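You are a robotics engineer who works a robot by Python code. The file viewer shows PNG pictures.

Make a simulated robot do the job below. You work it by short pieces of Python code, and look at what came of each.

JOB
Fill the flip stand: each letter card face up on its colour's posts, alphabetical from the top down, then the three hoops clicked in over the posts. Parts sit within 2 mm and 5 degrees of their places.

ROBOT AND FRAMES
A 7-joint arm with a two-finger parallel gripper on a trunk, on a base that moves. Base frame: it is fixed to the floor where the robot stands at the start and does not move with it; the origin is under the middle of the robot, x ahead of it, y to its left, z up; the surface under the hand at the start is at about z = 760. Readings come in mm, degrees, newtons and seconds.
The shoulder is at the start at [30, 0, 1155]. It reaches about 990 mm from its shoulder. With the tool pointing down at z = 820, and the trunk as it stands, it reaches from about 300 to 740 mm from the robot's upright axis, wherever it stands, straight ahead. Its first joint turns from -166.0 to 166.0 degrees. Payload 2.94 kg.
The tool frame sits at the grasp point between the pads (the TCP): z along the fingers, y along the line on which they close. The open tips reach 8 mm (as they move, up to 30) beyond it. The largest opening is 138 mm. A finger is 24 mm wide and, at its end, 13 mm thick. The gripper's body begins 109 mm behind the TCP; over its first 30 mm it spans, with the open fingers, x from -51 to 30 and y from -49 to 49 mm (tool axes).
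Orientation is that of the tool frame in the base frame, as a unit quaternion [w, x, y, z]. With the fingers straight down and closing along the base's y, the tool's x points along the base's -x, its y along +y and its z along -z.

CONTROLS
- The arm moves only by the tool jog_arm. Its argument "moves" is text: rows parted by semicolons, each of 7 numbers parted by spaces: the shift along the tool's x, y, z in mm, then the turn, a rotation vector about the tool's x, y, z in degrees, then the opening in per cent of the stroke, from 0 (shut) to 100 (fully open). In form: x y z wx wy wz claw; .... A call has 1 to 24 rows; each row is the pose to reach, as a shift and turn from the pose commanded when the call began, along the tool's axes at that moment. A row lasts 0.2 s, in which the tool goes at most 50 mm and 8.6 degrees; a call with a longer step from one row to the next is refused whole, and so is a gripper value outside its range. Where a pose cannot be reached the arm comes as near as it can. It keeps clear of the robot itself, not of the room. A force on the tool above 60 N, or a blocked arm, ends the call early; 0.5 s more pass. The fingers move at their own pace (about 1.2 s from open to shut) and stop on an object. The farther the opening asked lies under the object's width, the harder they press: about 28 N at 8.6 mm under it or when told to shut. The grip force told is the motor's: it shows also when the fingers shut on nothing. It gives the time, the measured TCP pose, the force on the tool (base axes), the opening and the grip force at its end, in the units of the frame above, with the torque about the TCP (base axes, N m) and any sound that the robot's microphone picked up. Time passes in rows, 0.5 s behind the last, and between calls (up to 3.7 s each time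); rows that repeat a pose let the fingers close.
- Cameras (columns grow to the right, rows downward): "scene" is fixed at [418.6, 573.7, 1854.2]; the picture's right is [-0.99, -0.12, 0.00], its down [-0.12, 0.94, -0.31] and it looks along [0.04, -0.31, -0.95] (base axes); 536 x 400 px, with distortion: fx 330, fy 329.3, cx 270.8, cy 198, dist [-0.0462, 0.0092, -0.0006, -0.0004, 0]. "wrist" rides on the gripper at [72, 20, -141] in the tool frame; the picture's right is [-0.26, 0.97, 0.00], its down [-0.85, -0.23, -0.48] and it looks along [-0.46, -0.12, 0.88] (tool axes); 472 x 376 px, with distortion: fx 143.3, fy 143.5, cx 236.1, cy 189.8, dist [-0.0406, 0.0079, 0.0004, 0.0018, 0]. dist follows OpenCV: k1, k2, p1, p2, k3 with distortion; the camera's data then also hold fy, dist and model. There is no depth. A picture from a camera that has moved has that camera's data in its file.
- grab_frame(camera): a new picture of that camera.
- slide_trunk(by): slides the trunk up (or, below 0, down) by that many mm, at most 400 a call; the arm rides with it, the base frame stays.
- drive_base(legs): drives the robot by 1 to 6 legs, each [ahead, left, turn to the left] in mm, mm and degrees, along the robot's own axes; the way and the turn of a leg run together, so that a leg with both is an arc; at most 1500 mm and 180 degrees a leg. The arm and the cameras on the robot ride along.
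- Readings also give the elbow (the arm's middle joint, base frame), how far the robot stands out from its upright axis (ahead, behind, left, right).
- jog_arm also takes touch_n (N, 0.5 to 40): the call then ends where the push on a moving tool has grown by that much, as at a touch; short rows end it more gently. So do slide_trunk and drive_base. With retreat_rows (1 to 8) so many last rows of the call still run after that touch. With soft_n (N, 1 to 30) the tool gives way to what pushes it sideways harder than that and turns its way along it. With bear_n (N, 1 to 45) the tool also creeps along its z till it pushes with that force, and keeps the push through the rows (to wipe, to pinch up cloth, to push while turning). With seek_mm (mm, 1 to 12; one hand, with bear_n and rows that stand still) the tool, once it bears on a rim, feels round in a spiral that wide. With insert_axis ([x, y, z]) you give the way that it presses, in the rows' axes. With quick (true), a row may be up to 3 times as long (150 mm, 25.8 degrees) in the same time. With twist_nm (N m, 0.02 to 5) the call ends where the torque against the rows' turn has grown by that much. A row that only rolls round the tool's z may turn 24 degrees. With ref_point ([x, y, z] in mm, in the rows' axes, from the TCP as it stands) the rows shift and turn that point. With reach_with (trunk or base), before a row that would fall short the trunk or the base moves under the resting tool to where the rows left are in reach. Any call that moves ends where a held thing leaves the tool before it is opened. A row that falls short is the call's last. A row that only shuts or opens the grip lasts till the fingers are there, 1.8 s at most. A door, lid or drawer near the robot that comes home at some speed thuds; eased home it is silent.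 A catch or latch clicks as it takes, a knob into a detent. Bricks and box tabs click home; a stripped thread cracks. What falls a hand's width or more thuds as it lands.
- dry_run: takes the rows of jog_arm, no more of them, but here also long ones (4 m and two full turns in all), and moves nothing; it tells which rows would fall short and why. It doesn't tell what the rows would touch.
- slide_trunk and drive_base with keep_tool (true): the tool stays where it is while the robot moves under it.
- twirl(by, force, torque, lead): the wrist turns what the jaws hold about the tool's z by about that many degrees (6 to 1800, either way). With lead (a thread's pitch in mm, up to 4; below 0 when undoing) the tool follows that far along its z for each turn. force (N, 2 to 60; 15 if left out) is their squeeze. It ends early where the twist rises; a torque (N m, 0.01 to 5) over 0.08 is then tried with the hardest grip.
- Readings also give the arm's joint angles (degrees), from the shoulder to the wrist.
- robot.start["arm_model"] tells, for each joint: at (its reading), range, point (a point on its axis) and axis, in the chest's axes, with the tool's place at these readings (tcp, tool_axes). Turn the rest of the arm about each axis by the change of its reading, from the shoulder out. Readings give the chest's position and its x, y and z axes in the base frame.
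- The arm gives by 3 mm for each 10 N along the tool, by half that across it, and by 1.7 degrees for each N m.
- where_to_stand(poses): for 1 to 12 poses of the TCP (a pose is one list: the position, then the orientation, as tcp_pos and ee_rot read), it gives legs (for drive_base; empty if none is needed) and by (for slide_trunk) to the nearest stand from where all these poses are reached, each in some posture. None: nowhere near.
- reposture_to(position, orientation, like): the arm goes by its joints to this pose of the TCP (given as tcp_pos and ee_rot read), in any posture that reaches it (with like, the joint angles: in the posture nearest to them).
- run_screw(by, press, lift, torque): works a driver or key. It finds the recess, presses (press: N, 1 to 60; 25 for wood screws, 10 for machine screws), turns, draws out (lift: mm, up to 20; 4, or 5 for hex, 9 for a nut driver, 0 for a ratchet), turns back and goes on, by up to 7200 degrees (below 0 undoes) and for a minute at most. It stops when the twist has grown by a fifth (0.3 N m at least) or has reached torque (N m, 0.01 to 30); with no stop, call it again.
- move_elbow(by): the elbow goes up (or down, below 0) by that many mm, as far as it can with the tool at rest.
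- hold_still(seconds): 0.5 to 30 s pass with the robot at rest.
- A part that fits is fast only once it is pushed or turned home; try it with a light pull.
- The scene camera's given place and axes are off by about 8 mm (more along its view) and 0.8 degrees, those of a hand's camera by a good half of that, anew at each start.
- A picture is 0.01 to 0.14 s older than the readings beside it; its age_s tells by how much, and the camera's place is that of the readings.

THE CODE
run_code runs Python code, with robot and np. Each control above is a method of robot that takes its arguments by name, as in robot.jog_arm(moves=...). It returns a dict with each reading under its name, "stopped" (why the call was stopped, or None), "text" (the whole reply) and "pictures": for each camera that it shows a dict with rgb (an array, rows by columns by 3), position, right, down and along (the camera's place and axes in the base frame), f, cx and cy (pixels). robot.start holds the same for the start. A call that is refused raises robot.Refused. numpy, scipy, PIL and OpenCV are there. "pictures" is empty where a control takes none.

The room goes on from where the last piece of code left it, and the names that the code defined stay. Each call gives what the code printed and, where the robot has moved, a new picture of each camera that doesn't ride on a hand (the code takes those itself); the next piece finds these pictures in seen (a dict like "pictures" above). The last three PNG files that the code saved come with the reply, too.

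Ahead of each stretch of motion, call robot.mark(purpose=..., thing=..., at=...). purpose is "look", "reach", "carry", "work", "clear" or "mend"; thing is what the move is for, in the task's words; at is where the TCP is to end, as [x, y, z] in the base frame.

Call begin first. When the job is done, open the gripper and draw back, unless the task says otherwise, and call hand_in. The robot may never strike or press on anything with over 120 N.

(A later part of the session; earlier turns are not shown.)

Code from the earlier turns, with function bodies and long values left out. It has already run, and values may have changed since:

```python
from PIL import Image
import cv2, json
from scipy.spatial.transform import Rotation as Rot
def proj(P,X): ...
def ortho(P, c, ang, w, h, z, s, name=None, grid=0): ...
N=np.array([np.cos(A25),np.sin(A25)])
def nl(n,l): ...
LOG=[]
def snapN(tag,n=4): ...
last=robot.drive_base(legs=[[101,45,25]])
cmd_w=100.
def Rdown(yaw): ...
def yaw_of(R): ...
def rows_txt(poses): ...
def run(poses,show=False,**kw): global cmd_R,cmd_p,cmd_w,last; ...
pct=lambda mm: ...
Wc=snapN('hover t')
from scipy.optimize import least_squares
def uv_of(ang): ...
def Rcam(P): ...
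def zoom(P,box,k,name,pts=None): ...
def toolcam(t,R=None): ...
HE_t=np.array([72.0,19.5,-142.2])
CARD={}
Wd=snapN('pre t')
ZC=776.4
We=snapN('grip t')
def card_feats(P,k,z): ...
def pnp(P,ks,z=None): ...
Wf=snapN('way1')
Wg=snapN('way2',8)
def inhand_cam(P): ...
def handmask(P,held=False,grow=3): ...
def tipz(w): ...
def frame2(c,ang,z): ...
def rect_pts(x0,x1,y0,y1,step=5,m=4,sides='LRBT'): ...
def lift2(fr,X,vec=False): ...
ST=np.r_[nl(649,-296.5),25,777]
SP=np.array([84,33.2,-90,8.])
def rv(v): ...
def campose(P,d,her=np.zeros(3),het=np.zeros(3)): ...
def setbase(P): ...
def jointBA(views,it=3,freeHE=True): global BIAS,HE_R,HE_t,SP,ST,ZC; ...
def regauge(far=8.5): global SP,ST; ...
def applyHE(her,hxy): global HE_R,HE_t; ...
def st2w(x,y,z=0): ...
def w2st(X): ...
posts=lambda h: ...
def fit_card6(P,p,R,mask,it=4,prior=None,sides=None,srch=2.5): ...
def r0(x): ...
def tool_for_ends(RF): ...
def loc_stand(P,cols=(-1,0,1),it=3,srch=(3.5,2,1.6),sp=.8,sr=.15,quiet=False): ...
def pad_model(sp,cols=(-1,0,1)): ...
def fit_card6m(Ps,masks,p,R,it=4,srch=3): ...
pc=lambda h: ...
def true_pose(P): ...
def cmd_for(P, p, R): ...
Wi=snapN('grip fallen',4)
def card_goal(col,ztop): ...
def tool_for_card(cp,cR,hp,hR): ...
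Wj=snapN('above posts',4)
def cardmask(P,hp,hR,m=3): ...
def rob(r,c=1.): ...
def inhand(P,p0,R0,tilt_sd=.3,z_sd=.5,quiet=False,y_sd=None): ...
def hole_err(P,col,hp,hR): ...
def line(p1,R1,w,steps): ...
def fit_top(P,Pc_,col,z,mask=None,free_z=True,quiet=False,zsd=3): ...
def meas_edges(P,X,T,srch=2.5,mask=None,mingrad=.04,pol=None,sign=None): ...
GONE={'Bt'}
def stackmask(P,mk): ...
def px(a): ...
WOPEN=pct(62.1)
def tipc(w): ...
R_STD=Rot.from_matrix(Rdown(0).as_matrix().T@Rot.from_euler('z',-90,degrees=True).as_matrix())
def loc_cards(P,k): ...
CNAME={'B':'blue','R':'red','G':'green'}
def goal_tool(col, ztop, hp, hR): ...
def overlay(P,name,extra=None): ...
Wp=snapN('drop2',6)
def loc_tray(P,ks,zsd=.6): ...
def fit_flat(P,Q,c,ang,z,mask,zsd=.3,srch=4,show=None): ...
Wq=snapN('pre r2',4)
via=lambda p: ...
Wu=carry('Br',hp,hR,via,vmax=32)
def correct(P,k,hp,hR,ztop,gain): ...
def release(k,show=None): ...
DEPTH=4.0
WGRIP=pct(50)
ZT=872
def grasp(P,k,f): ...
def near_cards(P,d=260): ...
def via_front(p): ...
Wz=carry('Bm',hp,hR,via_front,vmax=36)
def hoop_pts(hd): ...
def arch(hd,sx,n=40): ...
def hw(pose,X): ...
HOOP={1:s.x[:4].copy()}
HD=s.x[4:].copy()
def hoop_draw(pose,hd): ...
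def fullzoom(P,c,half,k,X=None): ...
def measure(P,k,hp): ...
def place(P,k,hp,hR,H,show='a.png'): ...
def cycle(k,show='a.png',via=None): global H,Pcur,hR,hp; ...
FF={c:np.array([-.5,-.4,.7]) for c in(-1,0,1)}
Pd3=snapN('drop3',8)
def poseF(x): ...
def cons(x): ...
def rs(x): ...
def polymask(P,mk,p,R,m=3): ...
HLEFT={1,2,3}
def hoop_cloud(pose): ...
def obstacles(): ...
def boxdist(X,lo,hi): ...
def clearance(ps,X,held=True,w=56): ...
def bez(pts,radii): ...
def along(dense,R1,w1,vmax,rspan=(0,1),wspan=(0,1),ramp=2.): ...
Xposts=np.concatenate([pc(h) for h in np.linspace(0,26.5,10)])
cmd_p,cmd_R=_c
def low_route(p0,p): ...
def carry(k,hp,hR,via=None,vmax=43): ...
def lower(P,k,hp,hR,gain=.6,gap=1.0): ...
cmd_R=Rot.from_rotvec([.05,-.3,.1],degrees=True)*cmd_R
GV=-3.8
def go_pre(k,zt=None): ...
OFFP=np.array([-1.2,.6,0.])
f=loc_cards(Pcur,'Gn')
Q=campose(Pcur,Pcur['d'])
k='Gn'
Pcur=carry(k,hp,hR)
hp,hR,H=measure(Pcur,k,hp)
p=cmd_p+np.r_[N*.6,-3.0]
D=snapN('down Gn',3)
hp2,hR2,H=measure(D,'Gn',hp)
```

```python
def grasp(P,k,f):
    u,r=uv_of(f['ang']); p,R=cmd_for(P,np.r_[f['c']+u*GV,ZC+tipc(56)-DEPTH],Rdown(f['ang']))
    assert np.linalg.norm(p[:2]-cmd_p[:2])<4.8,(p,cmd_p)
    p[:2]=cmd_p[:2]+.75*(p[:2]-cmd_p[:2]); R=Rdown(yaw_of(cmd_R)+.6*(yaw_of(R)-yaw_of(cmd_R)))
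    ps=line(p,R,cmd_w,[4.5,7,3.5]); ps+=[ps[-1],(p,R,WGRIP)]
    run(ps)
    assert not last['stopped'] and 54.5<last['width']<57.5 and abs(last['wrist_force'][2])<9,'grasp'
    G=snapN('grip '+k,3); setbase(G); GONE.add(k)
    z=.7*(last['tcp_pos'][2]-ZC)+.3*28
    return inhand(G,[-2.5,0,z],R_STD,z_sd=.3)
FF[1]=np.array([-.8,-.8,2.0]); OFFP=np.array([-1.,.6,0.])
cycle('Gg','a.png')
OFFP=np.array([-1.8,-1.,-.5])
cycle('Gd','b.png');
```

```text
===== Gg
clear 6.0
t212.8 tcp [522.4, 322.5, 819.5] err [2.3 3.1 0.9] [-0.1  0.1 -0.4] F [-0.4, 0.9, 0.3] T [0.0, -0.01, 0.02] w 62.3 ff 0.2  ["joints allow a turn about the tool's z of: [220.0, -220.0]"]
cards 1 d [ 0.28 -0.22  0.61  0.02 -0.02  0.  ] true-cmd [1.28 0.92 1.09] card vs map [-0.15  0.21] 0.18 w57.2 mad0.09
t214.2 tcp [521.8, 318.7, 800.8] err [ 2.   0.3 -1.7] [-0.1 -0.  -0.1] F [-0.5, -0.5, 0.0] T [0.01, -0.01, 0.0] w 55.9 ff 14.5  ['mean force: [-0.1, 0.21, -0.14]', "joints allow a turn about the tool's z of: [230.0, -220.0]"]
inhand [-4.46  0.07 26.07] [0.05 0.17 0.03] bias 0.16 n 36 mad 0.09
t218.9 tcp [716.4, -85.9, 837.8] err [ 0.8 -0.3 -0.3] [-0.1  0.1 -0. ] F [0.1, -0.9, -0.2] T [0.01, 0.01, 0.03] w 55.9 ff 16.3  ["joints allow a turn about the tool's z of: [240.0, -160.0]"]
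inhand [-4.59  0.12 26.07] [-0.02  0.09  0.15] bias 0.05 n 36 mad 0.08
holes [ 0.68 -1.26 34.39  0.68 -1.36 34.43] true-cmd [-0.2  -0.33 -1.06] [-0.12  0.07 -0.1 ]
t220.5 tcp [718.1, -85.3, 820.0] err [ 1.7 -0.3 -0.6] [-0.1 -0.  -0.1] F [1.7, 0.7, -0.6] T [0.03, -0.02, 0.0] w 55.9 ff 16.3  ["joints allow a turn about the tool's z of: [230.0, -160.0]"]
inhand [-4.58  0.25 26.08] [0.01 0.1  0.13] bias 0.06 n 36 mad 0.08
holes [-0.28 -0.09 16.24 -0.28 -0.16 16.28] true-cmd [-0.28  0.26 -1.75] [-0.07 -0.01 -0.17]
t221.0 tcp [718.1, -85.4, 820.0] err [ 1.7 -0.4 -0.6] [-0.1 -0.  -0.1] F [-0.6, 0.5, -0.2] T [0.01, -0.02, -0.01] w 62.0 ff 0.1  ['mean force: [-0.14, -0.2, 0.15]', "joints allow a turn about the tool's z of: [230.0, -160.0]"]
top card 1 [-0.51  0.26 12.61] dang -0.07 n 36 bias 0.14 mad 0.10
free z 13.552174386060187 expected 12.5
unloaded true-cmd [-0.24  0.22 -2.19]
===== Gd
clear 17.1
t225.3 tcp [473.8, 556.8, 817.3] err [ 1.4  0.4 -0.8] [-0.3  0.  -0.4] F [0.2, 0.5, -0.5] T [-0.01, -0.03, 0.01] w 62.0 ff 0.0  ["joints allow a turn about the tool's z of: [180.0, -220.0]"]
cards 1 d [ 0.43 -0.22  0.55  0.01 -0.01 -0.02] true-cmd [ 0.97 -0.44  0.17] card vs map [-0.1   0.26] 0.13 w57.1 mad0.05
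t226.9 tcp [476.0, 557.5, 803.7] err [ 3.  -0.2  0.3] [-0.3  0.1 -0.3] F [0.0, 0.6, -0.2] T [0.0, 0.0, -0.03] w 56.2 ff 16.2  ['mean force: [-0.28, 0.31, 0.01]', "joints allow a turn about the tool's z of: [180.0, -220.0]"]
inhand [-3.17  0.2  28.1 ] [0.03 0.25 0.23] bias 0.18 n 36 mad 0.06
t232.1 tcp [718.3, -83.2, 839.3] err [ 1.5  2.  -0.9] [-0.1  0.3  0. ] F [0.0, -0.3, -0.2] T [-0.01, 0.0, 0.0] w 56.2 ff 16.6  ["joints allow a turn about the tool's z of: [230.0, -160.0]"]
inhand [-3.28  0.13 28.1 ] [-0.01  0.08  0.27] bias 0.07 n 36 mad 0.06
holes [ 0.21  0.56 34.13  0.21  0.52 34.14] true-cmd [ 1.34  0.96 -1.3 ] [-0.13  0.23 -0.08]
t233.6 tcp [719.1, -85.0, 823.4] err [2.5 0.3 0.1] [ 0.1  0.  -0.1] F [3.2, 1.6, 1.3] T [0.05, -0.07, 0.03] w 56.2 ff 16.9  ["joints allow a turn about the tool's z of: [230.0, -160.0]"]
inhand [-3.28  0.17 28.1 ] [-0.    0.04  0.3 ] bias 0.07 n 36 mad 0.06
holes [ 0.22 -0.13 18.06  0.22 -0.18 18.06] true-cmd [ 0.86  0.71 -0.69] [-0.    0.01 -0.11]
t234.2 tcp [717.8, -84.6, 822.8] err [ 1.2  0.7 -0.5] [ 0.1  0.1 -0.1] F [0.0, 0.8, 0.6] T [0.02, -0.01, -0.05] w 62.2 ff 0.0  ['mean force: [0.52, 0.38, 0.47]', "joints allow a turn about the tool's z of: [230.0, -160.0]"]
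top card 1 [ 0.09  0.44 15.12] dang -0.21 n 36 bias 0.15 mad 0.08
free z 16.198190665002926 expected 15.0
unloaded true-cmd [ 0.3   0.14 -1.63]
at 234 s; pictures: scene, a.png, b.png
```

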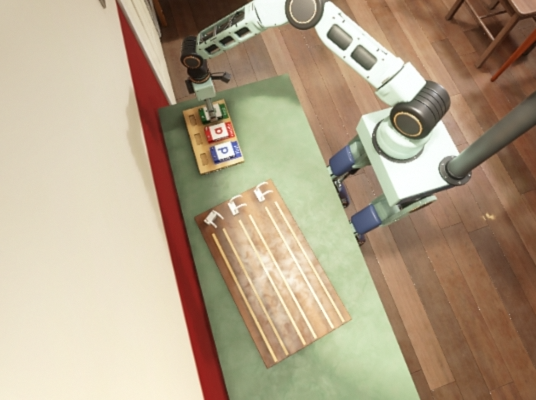

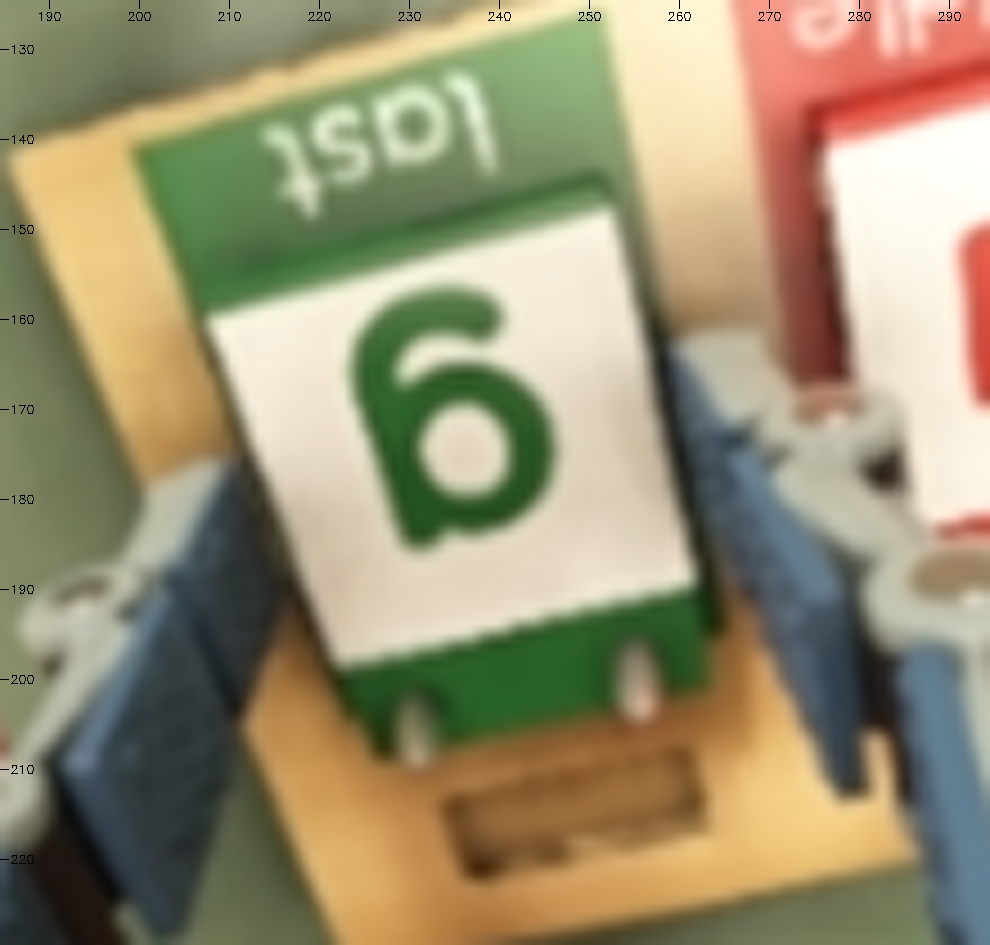

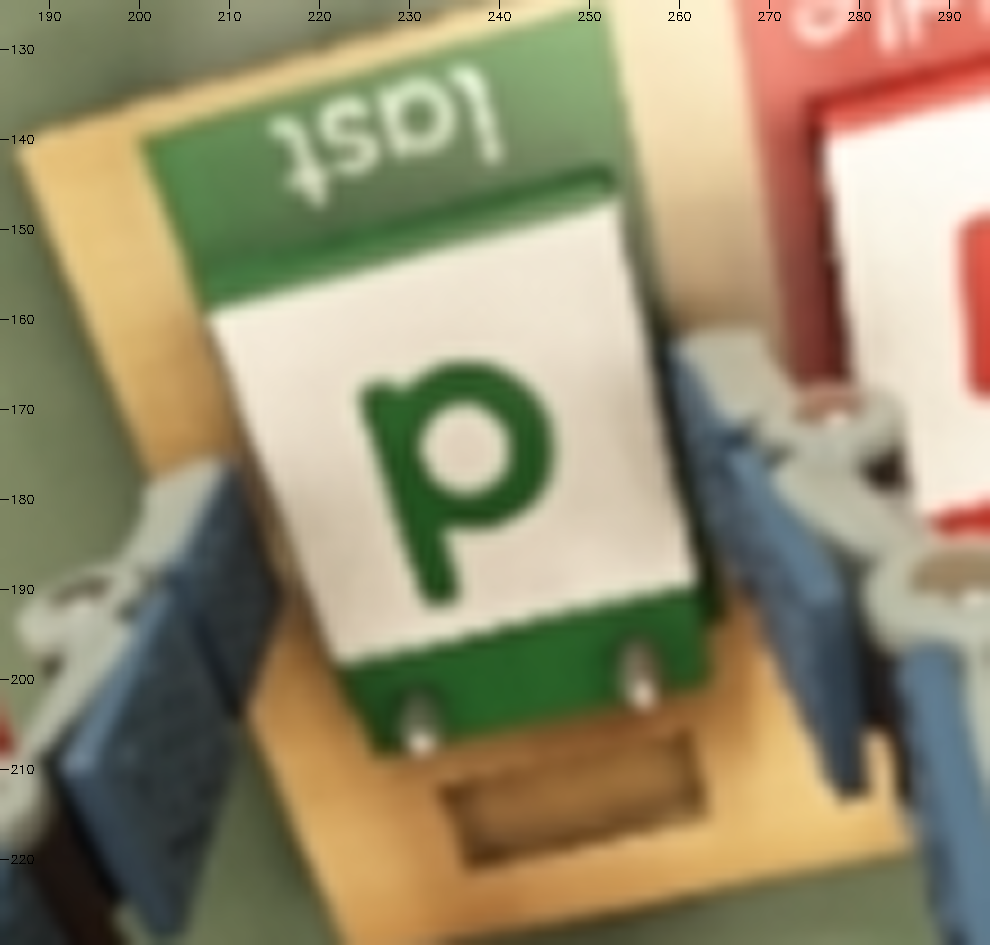

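```python
def chan_edges(P,X,T,O,chan,srch=2.,mask=None,mingrad=.04,sign=-1):
    Q=dict(P); Q['rgb']=np.repeat(np.clip(P['rgb'].astype(np.float32)@np.array(chan,np.float32),0,255)[...,None],3,2); return meas_edges(Q,X,T,srch,mask,mingrad,O,sign)
def box_sil(hd,cam_local):
    """silhouette edges of the foot: unit coords, tangents, outward normals"""
    w,d,h=hd[:3]; lo=np.array([-w/2,-d/2,0]); hi=np.array([w/2,d/2,h]); U=[];T=[];O=[]
    for ax in range(3):
        b,c=[a for a in range(3) if a!=ax]
        for sb in(0,1):
            for sc in(0,1):
                fb=(cam_local[b]>hi[b]) if sb else (cam_local[b]<lo[b]); fc=(cam_local[c]>hi[c]) if sc else (cam_local[c]<lo[c])
                if fb!=fc:
                    n=int((hi[ax]-lo[ax]-5)/3)+1
                    for t in np.linspace(2.8,hi[ax]-lo[ax]-2.8,n)/(hi[ax]-lo[ax]):
                        u=np.zeros(3);u[ax]=t;u[b]=sb;u[c]=sc; U.append(u); T.append(np.eye(3)[ax]); O.append(np.eye(3)[b]*(2*sb-1)+np.eye(3)[c]*(2*sc-1))
    return np.array(U),np.array(T),np.array(O)
def ubox(hd,U): w,d,h=hd[:3]; return np.array([-w/2,-d/2,0])+U*np.array([w,d,h])
def arch2(hd,sx,t):
    w,d,h,hs,span,ht=hd; r=span/2; t=np.asarray(t)
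    return np.c_[np.full(len(t),sx*17.),-r+r*np.cos(t),hs+r*np.sin(t)]
def archpts(hd,sx):
    w,d,h,hs,span,ht=hd
    return np.r_[np.c_[np.full(10,sx*17.),np.zeros(10),np.linspace(h,hs,10)],arch2(hd,sx,np.linspace(0,np.pi,30)),np.c_[np.full(4,sx*17.),np.full(4,-span),np.linspace(hs,ht,4)]]
def hoop_obs(Q,p,M,hd,mask=None,srch=2.):
    """p,M pose of the hoop's foot (bottom centre)"""
    tw=lambda X: p+X@M.T
    cl=(Q['position']-p)@M; U,T,O=box_sil(hd,cl); X=tw(ubox(hd,U)); px_=proj(Q,X)
    A=np.r_[archpts(hd,1),archpts(hd,-1)]; pa=proj(Q,tw(A)); rad=2.6*np.linalg.norm(proj(Q,tw(A+[1,0,0]))-pa,axis=1)*1.15+2.2
    ok=(np.linalg.norm(px_[:,None]-pa[None],axis=2)>rad[None]).all(1); U,T,O,X=U[ok],T[ok],O[ok],X[ok]
    i,q,n=chan_edges(Q,X,T@M.T,O@M.T,[0,0,1],srch,mask,.035)
    box=(U[i],q,n)
    # arches: both outlines -> centre
    hull=cv2.convexHull(proj(Q,tw(ubox(hd,np.array([[a,b,c] for a in(0,1) for b in(0,1) for c in(0,1)])))).astype(np.float32)); ar=[]
    for sx in(1,-1):
        ts=np.linspace(.1,np.pi-.1,16); C=tw(arch2(hd,sx,ts)); Tn=tw(arch2(hd,sx,ts+.01))-C; Tn/=np.linalg.norm(Tn,axis=1,keepdims=True)
        v=C-Q['position']; v/=np.linalg.norm(v,axis=1,keepdims=True); S_=np.cross(Tn,v); sn=np.linalg.norm(S_,axis=1); S_/=sn[:,None]
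        other=proj(Q,tw(archpts(hd,-sx))); pc_=proj(Q,C)
        ok=(sn>.5)&np.array([cv2.pointPolygonTest(hull,(float(a),float(b)),True)<-5 for a,b in pc_])&(np.linalg.norm(pc_[:,None]-other[None],axis=2).min(1)>8)
        if ok.sum()==0: continue
        i1,q1,n1=chan_edges(Q,C[ok]+S_[ok]*2.6,Tn[ok],S_[ok],[0,0,1],srch+.5,mask,.03); i2,q2,n2=chan_edges(Q,C[ok]-S_[ok]*2.6,Tn[ok],-S_[ok],[0,0,1],srch+.5,mask,.03)
        for a,j in enumerate(i1):
            if j in i2: ar.append((sx,ts[ok][j],(q1[a]+q2[list(i2).index(j)])/2,n1[a]))
    return box,ar
def hoop_res(Q,p,M,hd,ob,bias):
    (U,q,n),ar=ob; r=[]
    if len(U): r.append((((q-proj(Q,p+ubox(hd,U)@M.T))*n).sum(1)-bias)/.25)
    if ar:
        X=np.array([arch2(hd,a[0],[a[1]])[0] for a in ar]); r.append(((np.array([a[2] for a in ar])-proj(Q,p+X@M.T))*np.array([a[3] for a in ar])).sum(1)/.25)
    return rob(np.concatenate(r),1.5) if r else np.zeros(0)
Mz=lambda ang: Rot.from_euler('z',ang-90,degrees=True).as_matrix()
tags=[P['tag'] for P in LOG]
hv=[Wf,Wg,Wc,Wd,We,Wp,Wq,Wu,Wz,Pd3]+[LOG[tags.index(t)] for t in('above Bh','above Bd','pre Gx','pre Gn','pre Gg','pre Ri','pre Bh','pre Ru','above Ru')]
HD=np.r_[45.3,19,17.5,37,40,35.]; HB=.2; ZTRAY=766.
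for it in range(4):
    obs=[]
    for vi,P in enumerate(hv):
        Q=campose(P,P['d']); mk=handmask(P,held=('above' in P['tag'] or P is Wf))
        for j in(1,2,3):
            ob=hoop_obs(Q,np.r_[HOOP[j][:2],ZTRAY],Mz(HOOP[j][2]),HD,mk,2.5 if it<2 else 1.6)
            if len(ob[0][0])+len(ob[1])>5: obs.append((vi,j,ob))
    def rs(x):
        hd=np.r_[x[:5],35.]; D=x[16:].reshape(-1,3); Qs=[campose(P,P['d']+np.r_[d,0,0,0]) for P,d in zip(hv,D)]
        return np.concatenate([hoop_res(Qs[vi],np.r_[x[4+3*j:6+3*j],x[5]],Mz(x[6+3*j]),hd,ob,x[6]) for vi,j,ob in obs]+[D.ravel()/.4])
    s=least_squares(rs,np.r_[HD[:5],ZTRAY,HB,HOOP[1][:3],HOOP[2][:3],HOOP[3][:3],np.zeros(3*len(hv))],max_nfev=8,x_scale='jac')
    HD[:5]=s.x[:5]; ZTRAY=s.x[5]; HB=s.x[6]
    for j in(1,2,3): HOOP[j]=np.r_[s.x[4+3*j:7+3*j],ZTRAY]
print(s.x[:16]); print(np.sqrt(np.diag(np.linalg.pinv(s.jac.T@s.jac)))[:16],len(s.fun),np.median(np.abs(s.fun))*.25)
def hoop_draw2(p,M,hd):
    e=[[t,a,b] for t in np.linspace(0,1,7) for a in(0,1) for b in(0,1)]+[[a,.5,b] for a in(0,1) for b in(0,1)]
    return p+np.r_[ubox(hd,np.array(e)),archpts(hd,1)[::2],archpts(hd,-1)[::2]]@M.T
ims=[fullzoom(P,np.r_[HOOP[j][:2],795]-np.r_[uv_of(HOOP[j][2])[0]*12,0],40,6,hoop_draw2(np.r_[HOOP[j][:2],ZTRAY],Mz(HOOP[j][2]),HD)) for P,j in[(Wg,1),(Wc,1),(Pd3,2),(Wd,2),(Pd3,3),(hv[-3],3)]]
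Image.fromarray(np.vstack([np.hstack(ims[:3]),np.hstack(ims[3:])])).save('a.png')
a=ortho(campose(Wj,Wj['d']),st2w(0,39),ST[2],64,36,ST[3],11,None,5); b=ortho(campose(Wj,Wj['d']),st2w(SP[0],39),ST[2],64,36,ST[3],11,None,5)
c=ortho(campose(Wi,Wi['d']),st2w(0,39),ST[2],64,36,ST[3],11,None,5); d=ortho(campose(Wi,Wi['d']),st2w(-SP[0],39),ST[2],64,36,ST[3],11,None,5)
Pg_=LOG[tags.index('released Gx')]; e=ortho(campose(Pg_,Pg_['d']),st2w(SP[0],39),ST[2],64,36,ST[3],11,None,5); f_=ortho(campose(Pg_,Pg_['d']),st2w(-SP[0],39),ST[2],64,36,ST[3],11,None,5)
Image.fromarray(np.vstack([np.hstack([a,b]),np.hstack([c,d]),np.hstack([e,f_])])).save('b.png')
print([w2st(campose(P,P['d'])['position']) for P in (Wj,Wi,Pg_)])
```

```text
[ 43.59  19.2   17.86  38.49  39.93 766.93   0.38 500.7  212.43  35.02 580.6  268.39  35.32 649.88 307.69 -28.89]
[0.13 0.11 0.11 0.08 0.05 0.15 0.04 0.1  0.1  0.06 0.11 0.11 0.07 0.13 0.11 0.1 ] 1959 0.1413061895769063
[array([-10.49, -47.13, 206.19]), array([-145.25,  -95.78,  170.73]), array([  64.38, -102.93,  176.44])]
at 234 s; pictures: a.png, b.png
```

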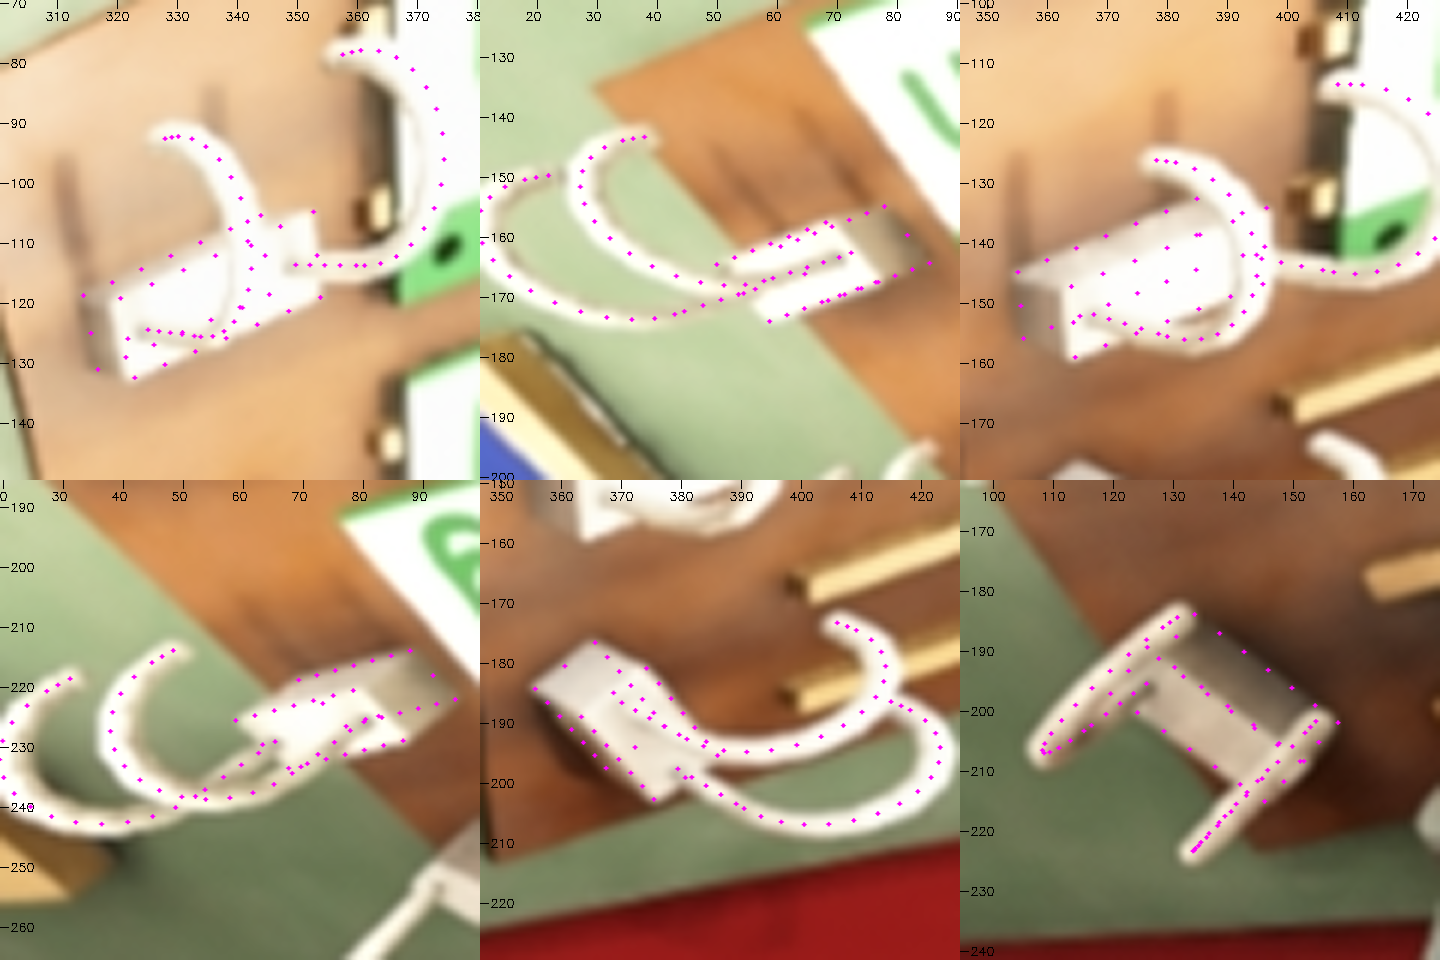

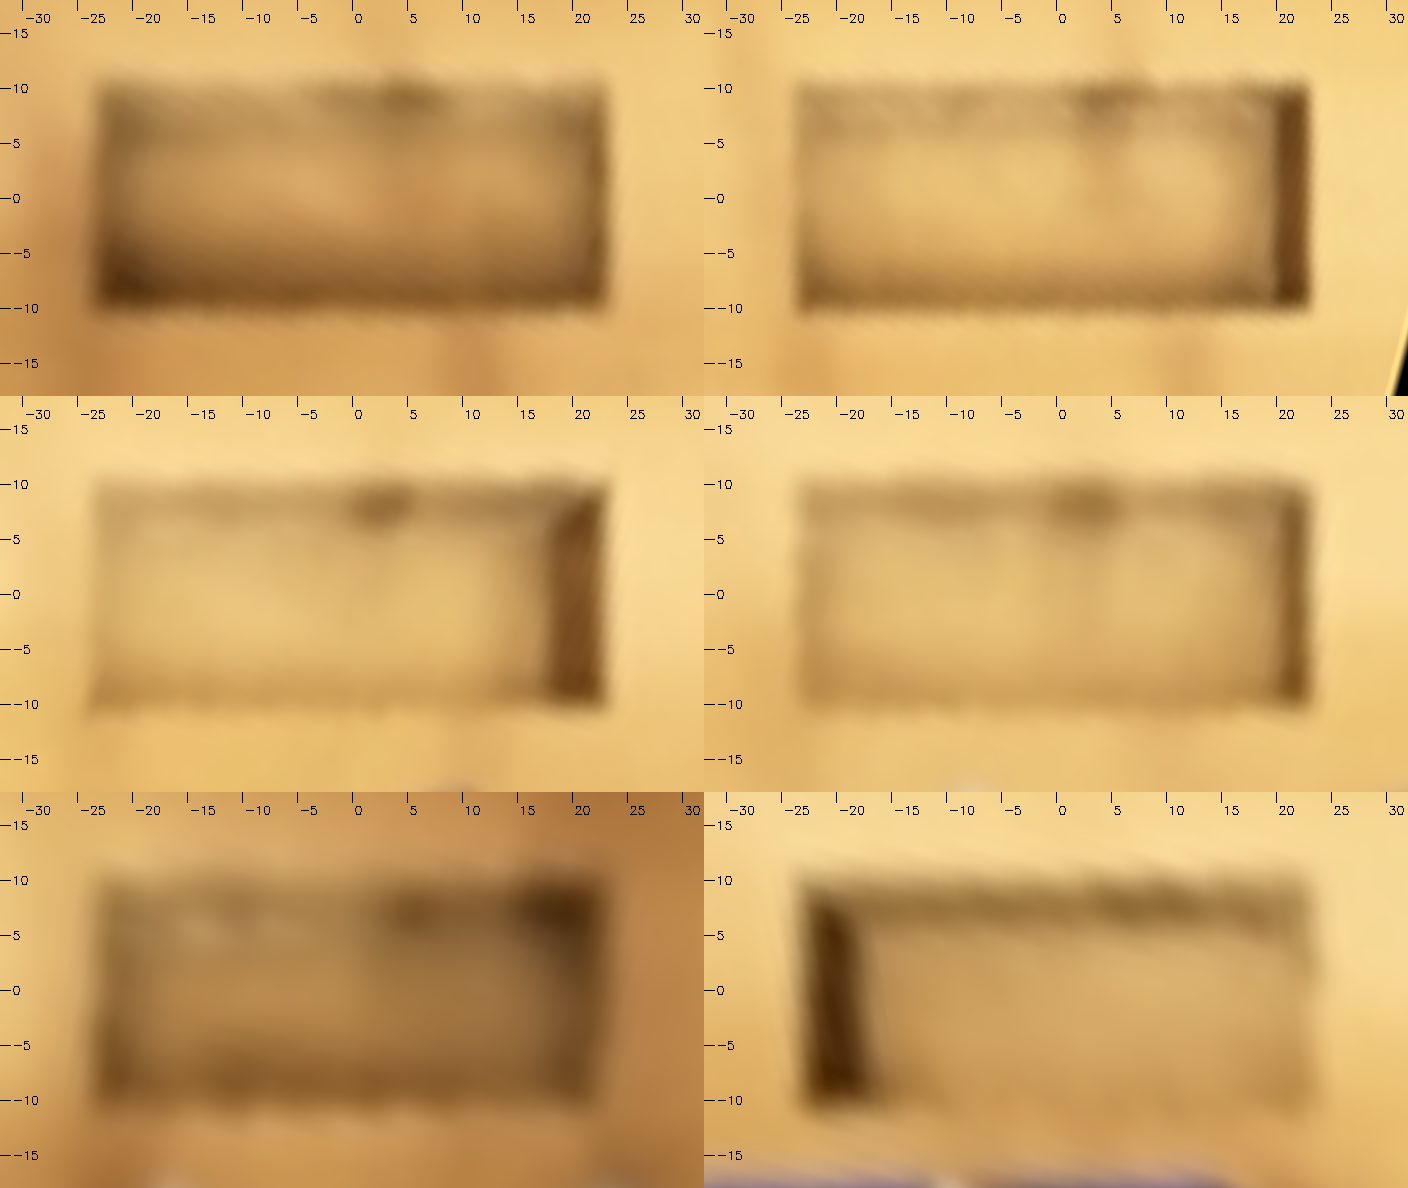

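```python
SLOTY=39.0; SLOTX=-.1; SLOTD=6.; GH=8.7
def fit_hoop(P,Q,p,ang,zsd=.3,show=None,mask=None,angsd=5):
    p=np.array(p,float); z0=p[2]; a0=ang
    for it in range(4):
        ob=hoop_obs(Q,p,Mz(ang),HD,mask,3 if it<2 else 1.6)
        s=least_squares(lambda x: np.r_[hoop_res(Q,p+x[:3],Mz(ang+x[3]),HD,ob,x[4]),(p[2]+x[2]-z0)/zsd,(x[4]-.3)/.15,(ang+x[3]-a0)/angsd],np.r_[np.zeros(4),.3]); p=p+s.x[:3]; ang+=s.x[3]
    print('hoop',p,'ang %.2f'%ang,'n',len(ob[0][0]),len(ob[1]),'bias %.2f mad %.2f'%(s.x[4],np.median(np.abs(s.fun))*.25),'sd',np.sqrt(np.diag(np.linalg.inv(s.jac.T@s.jac)))[:4])
    if show:
        m=proj(Q,hoop_draw2(p,Mz(ang),HD)); c0=m.mean(0).astype(int); zoom(P,(c0[0]-60,c0[1]-55,c0[0]+60,c0[1]+50),9,show,m)
    return p,ang
def go_hoop(j,zt=878):
    h=HOOP[j]; g=np.r_[h[:2],ZTRAY+GH+tipc(44)]
    robot.mark(purpose='reach',thing='hoop',at=list(g))
    t=g+[0,0,18]+OFFP; R=Rdown(h[2])
    d=bez([cmd_p.copy(),np.r_[cmd_p[:2],zt],np.r_[t[:2],zt+2],np.r_[t[:2],zt-18]],[(26,30),(36,17)])
    ps=along(d,R,WOPEN,44,(.2,.9),(.2,.5)); z0=zt-18
    ps+=[(np.r_[t[:2],z0+(t[2]-z0)*a],R,WOPEN) for a in(.42,.82,1)]
    X=np.concatenate([obstacles()]+PLACED+[Xposts]); c=clearance(ps[1:],X,False,56); print('clear %.1f'%c,len(ps))
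    t_=robot.dry_run(moves=rows_txt(ps))['text']; assert 'every row is in reach' in t_,t_
    assert c>1.5
    run(ps); assert not last['stopped']
    P=snapN('pre hoop%d'%j,4); setbase(P); P['mask']=handmask(P,grow=1); return P
PLACED=[]
def hoop_cloud(pose):
    w,d,h=HD[:3]; box=[[x,y,z] for x in np.linspace(-w/2+2.5,w/2-2.5,9) for y in(-d/2+2.5,0,d/2-2.5) for z in(2.5,8,h-2.5)]
    return hw(pose,np.r_[box,archpts(HD,1),archpts(HD,-1)])
R=Rdown(ST[2])
print(robot.dry_run(moves=rows_txt([(st2w(SP[0],SLOTY,60),R,cmd_w),(st2w(SP[0]+3,SLOTY+4,28),R,cmd_w)]))['text'])
OFFP=np.array([-1.,0,0.])
Pcur=go_hoop(2); Q=campose(Pcur,Pcur['d'])
ph,ah=fit_hoop(Pcur,Q,np.r_[HOOP[2][:2],ZTRAY],HOOP[2][2],zsd=1.,show='a.png',mask=Pcur['mask'])
```

```text
every row is in reach
clear 7.9 15
t237.7 tcp [581.4, 269.1, 827.0] err [1.8 0.7 0.2] [ 0.1  0.1 -0. ] F [-0.2, 0.3, 0.5] T [0.01, 0.04, 0.0] w 62.2 ff 0.1  ["joints allow a turn about the tool's z of: [230.0, -210.0]"]
hoop [579.29 268.44 765.91] ang 34.68 n 19 8 bias 0.41 mad 0.06 sd [0.33 0.19 0.64 0.44]
at 238 s; pictures: scene, a.png
```

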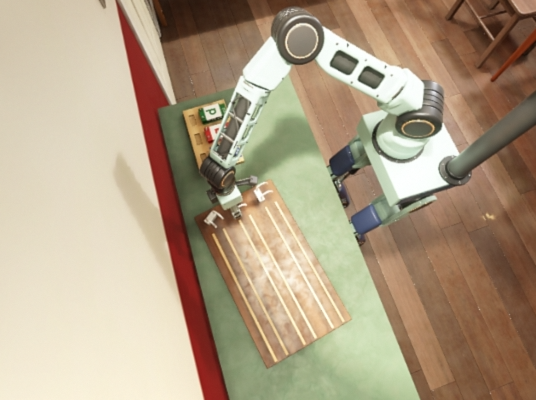

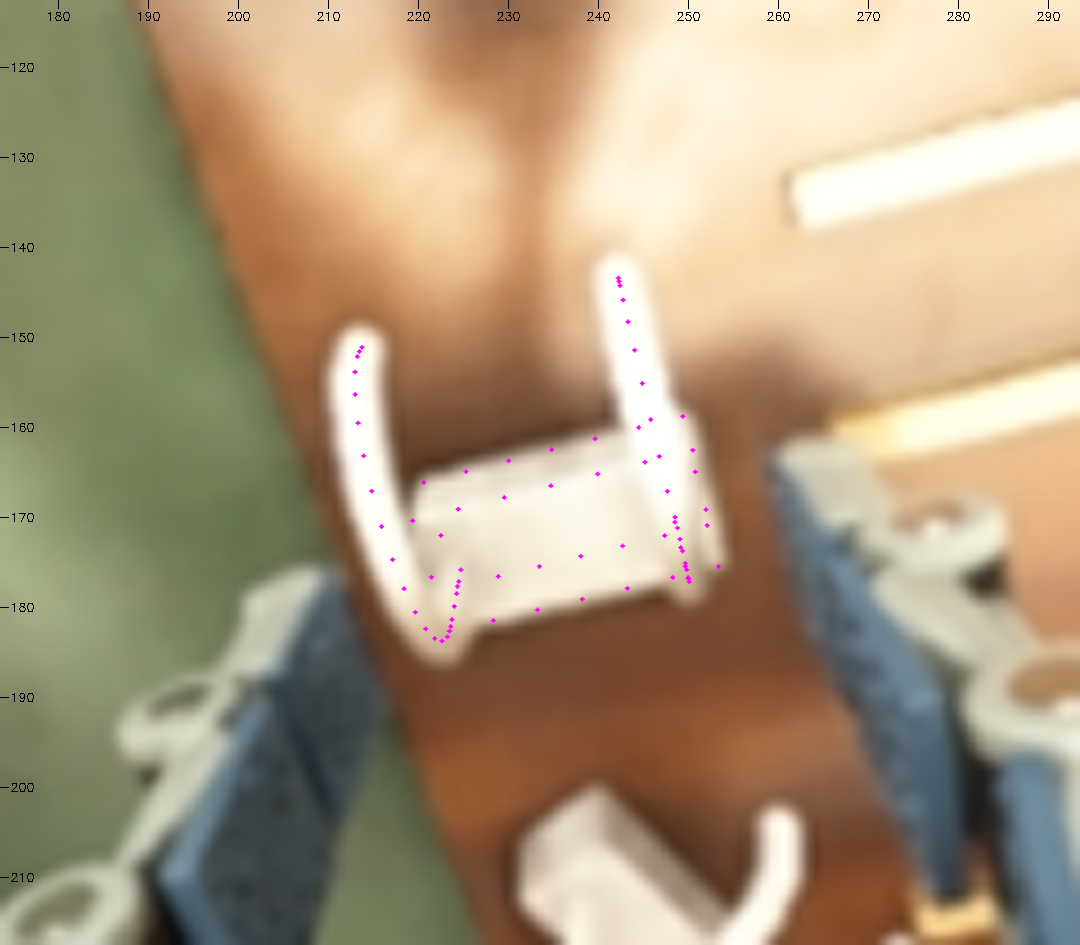

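```python
WHOOP=pct(30)
def grasp_hoop(P,j,ph,ah):
    z=.5*ph[2]+.5*ZTRAY; u,r=uv_of(ah)
    p,R=cmd_for(P,np.r_[ph[:2]-u*.5,z+GH+tipc(44)],Rdown(ah))
    assert np.linalg.norm(p[:2]-cmd_p[:2])<5
    p[:2]=cmd_p[:2]+.75*(p[:2]-cmd_p[:2]); R=Rdown(yaw_of(cmd_R)+.6*(yaw_of(R)-yaw_of(cmd_R)))
    ps=line(p,R,cmd_w,[5,8,4]); ps=[(a,b,pct(w)) for (a,b,_),w in zip(ps,(58,54,52))]; ps+=[ps[-1],(p,R,WHOOP)]
    run(ps); assert not last['stopped'] and 42<last['width']<47
    HLEFT.discard(j); G=snapN('grip hoop%d'%j,4); setbase(G); return G
def hoop_inhand(P,p0,zsd=.4,show=None):
    # frame: tool at origin pointing down, yaw 0
    Q=inhand_cam(P); mk=np.zeros((376,472),np.uint8); C=toolcam(HE_t); w=P['width']/2+1.5
    for s in(1,-1): cv2.fillConvexPoly(mk,cv2.convexHull(proj(C,np.array([[x,s*y,z] for x in(-12,12) for y,z in[(w,33),(w+13,33),(w,-40),(w+24,-40)]],float)).round().astype(np.int32)),1)
    return fit_hoop(P,Q,p0,0,zsd,show,cv2.dilate(mk,np.ones((3,3),np.uint8)),angsd=.3)
G=grasp_hoop(Pcur,2,ph,ah)
hz=.5*(last['tcp_pos'][2]-ZTRAY)+.5*(GH+tipc(44)); print(hz)
hq,ha=hoop_inhand(G,[0,0,-hz],zsd=.8,show='a.png')
```

```text
t239.2 tcp [580.7, 270.5, 807.9] err [ 2.2  2.3 -0.3] [ 0.2  0.1 -0.2] F [-0.5, -0.2, -0.1] T [0.01, -0.04, 0.02] w 45.7 ff 27.5  ['mean force: [0.02, 0.1, -0.02]', "joints allow a turn about the tool's z of: [230.0, -210.0]"]
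41.422806081396445
hoop [  0.71   0.28 -41.48] ang -0.25 n 20 7 bias 0.49 mad 0.06 sd [0.22 0.19 0.5  0.24]
at 239 s; pictures: scene, a.png
```

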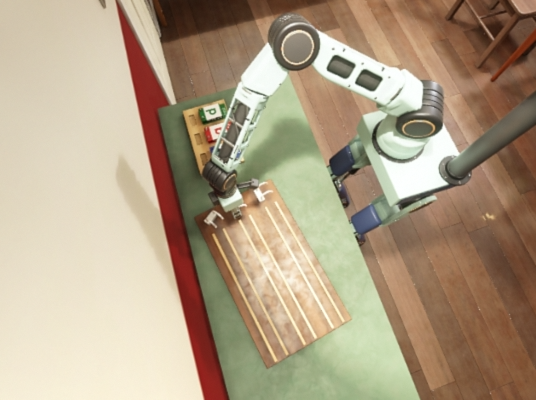

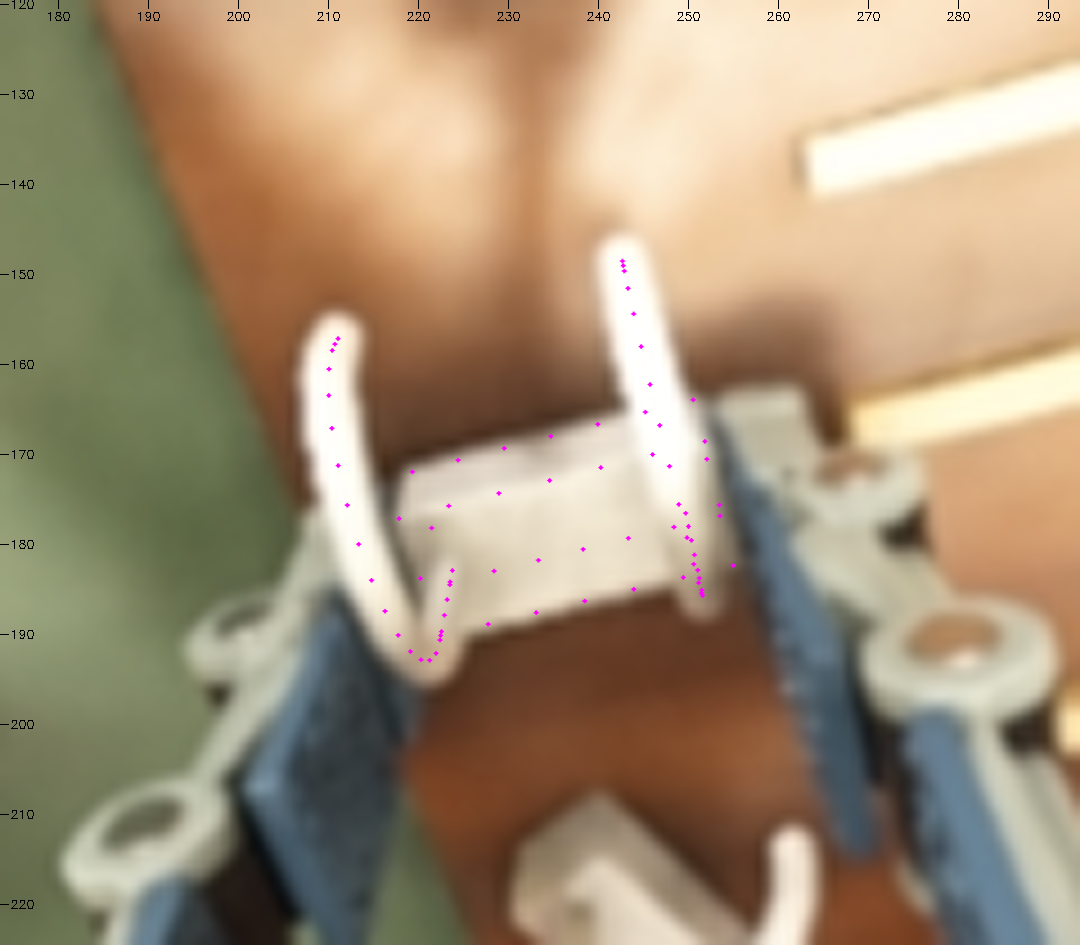

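```python
HD[:3]=[45.7,19.8,18.2]
_fh=fit_hoop
def fit_hoop(P,Q,p,ang,zsd=.3,show=None,mask=None,angsd=5):
    p=np.array(p,float); z0=p[2]; a0=ang
    for it in range(4):
        ob=hoop_obs(Q,p,Mz(ang),HD,mask,3 if it<2 else 1.6)
        s=least_squares(lambda x: np.r_[hoop_res(Q,p+x[:3],Mz(ang+x[3]),HD,ob,x[4]),(p[2]+x[2]-z0)/zsd,(x[4]-.15)/.15,(ang+x[3]-a0)/angsd],np.r_[np.zeros(4),.15]); p=p+s.x[:3]; ang+=s.x[3]
    print('hoop',p,'ang %.2f'%ang,'n',len(ob[0][0]),len(ob[1]),'bias %.2f mad %.2f'%(s.x[4],np.median(np.abs(s.fun))*.25),'sd',np.sqrt(np.diag(np.linalg.inv(s.jac.T@s.jac)))[:4])
    if show:
        m=proj(Q,hoop_draw2(p,Mz(ang),HD)); c0=m.mean(0).astype(int); zoom(P,(c0[0]-60,c0[1]-55,c0[0]+60,c0[1]+50),9,show,m)
    return p,ang
hq,ha=hoop_inhand(G,[0,0,-hz],zsd=.8)
def hoop_goal(col,zb,hq):
    R=Rdown(ST[2]); return st2w(col*SP[0]+SLOTX,SLOTY,zb)-Rot.from_euler('z',ST[2],degrees=True).apply(hq),R
def hoopmask(P,hq):
    mk=handmask(P); Q=inhand_cam(P); M=Mz(0)
    cv2.fillConvexPoly(mk,cv2.convexHull(proj(Q,hq+ubox(HD+[5,5,1,0,0,0],np.array([[a,b,c] for a in(0,1) for b in(0,1) for c in(0,1)]))@M.T).round().astype(np.int32)),1)
    for sx in(1,-1): cv2.polylines(mk,[proj(Q,hq+archpts(HD,sx)@M.T).round().astype(np.int32)],False,1,13)
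    return mk
def placedmask(P,mk):
    Q=campose(P,P['d']); mk=mk.copy()
    for X in PLACED:
        for q in proj(Q,X): cv2.circle(mk,(int(round(q[0])),int(round(q[1]))),6,1,-1)
    return mk
def hoop_measure(P,col,hq,show=None):
    P['d']=np.array([.2,-.4,-.4,0,0,0]); P['mask']=placedmask(P,stackmask(P,hoopmask(P,hq))); loc_stand(P); tp,tR=true_pose(P)
    T=tR*Rdown(0).inv(); e=w2st(tp+T.apply(hq))-[col*SP[0]+SLOTX,SLOTY,0]
    print('foot vs slot',e,'yaw %.2f'%(yaw_of(tR)-ST[2]),'tilt',(tR*Rdown(yaw_of(tR)).inv()).as_rotvec(degrees=True)[:2],'true-cmd',tp-P['cmd'][0])
    if show:
        Q=campose(P,P['d']); sl=np.array([st2w(col*SP[0]+SLOTX+x,SLOTY+y,0) for x in np.linspace(-23.2,23.2,7) for y in(-10.2,10.2)])
        zoom(P,(175,110,305,215),9,show,np.r_[proj(Q,sl),proj(Q,pc(28))])
    return e
def carry_hoop(col,hq,vias,FFh):
    p,R=hoop_goal(col,3.5,hq); p=p+FFh; zc=ST[3]+15-hq[2]
    robot.mark(purpose='carry',thing='hoop to the slot behind the %s posts'%{-1:'blue',0:'red',1:'green'}[col],at=list(p-[0,0,9.5]))
    pts=[cmd_p.copy(),np.r_[cmd_p[:2],zc]]+[np.array(nl(*v)+[zc]) for v in vias]+[np.r_[p[:2],zc],p+[0,0,3]]
    d=bez(pts,[(16,18)]+[(40,40)]*len(vias)+[(20,8)]); ps=along(d,R,cmd_w,34,(.1,.6)); ps+=[(p+[0,0,1.2],R,cmd_w),(p,R,cmd_w)]
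    X=np.concatenate(([obstacles()] if HLEFT else [])+PLACED+[Xposts]); c=clearance(ps,X,False,45.7); print('clear %.1f'%c,len(ps)); assert c>4
    t_=robot.dry_run(moves=rows_txt(ps))['text']; assert 'every row is in reach' in t_,t_
    run(ps); assert not last['stopped'] and last['width']>44
    P=snapN('above slot',6); setbase(P); return P
Pcur=carry_hoop(1,hq,[(689,-115)],np.array([-.6,-.4,1.3]))
hq2,ha2=hoop_inhand(Pcur,hq,zsd=.3,show='b.png'); e=hoop_measure(Pcur,1,hq,'a.png')
```

```text
hoop [  0.67   0.5  -41.56] ang 0.03 n 19 7 bias 0.23 mad 0.06 sd [0.22 0.2  0.5  0.25]
clear 23.7 17
t243.1 tcp [784.7, -53.4, 822.9] err [1.6 0.6 0.1] [-0.2  0.2 -0.1] F [1.4, 1.3, -0.7] T [-0.02, 0.03, 0.06] w 45.7 ff 27.8  ["joints allow a turn about the tool's z of: [210.0, -150.0]"]
hoop [  0.7    0.51 -41.64] ang 0.05 n 19 7 bias 0.02 mad 0.05 sd [0.14 0.18 0.27 0.25]
loc 67 [-1.   -0.17 -1.51  0.09  0.04 -0.16] sd [0.14 0.19 0.33 0.13 0.12 0.05] mad 0.0895445517251307
foot vs slot [ 0.17 -1.29  3.33] yaw -0.21 tilt [-0.04  0.2 ] true-cmd [-0.35 -0.27 -1.46]
at 243 s; pictures: scene, b.png, a.png
```

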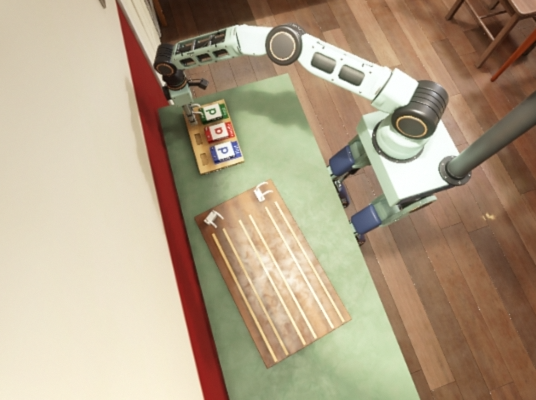

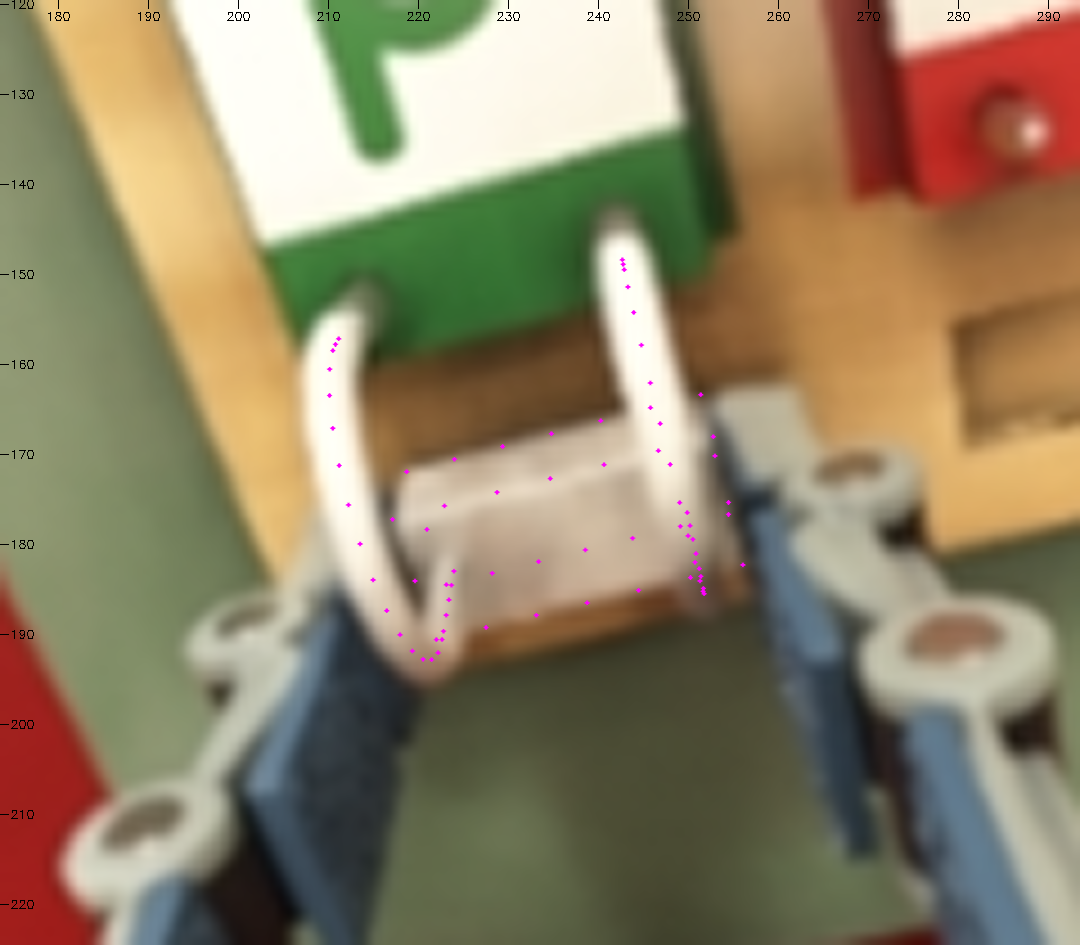

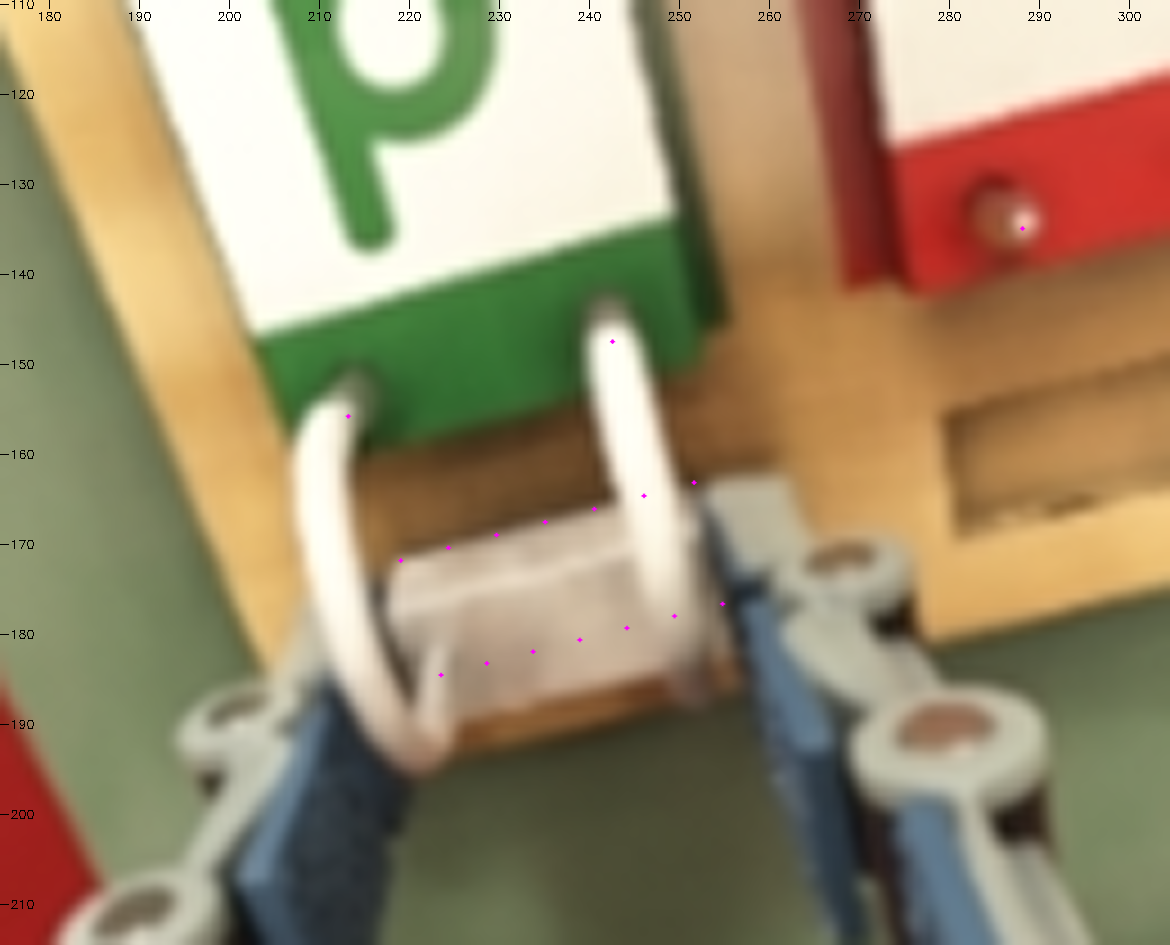

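```python
hq=np.array([hq[0],.3,hq[2]])
p,R=cmd_for(Pcur,*hoop_goal(1,-3,hq)); p[:2]=cmd_p[:2]+.7*(p[:2]-cmd_p[:2]); R=Rdown(yaw_of(cmd_R)+.6*(yaw_of(R)-yaw_of(cmd_R)))
run(line(p,R,cmd_w,[1,1.3,1.3,1.3,1.4]),touch_n=6)
P=snapN('mouth',6); setbase(P); hq2,_=hoop_inhand(P,hq,zsd=.3); e=hoop_measure(P,1,hq,'a.png')
```

```text
t244.5 tcp [784.1, -52.2, 815.3] err [ 0.4  1.2 -1.2] [-0.2  0.2 -0.2] F [0.4, -0.2, -0.6] T [0.0, -0.03, -0.01] w 45.7 ff 27.6  ["joints allow a turn about the tool's z of: [210.0, -150.0]"]
hoop [  1.04   0.38 -41.63] ang -0.03 n 19 7 bias -0.16 mad 0.08 sd [0.15 0.19 0.27 0.26]
loc 60 [-0.34  0.09 -0.15 -0.03 -0.   -0.11] sd [0.12 0.15 0.29 0.1  0.11 0.05] mad 0.05201568667251849
foot vs slot [-0.29 -0.2  -2.28] yaw -0.14 tilt [-0.16  0.15] true-cmd [-0.29  0.28 -0.74]
at 244 s; pictures: scene, a.png
```

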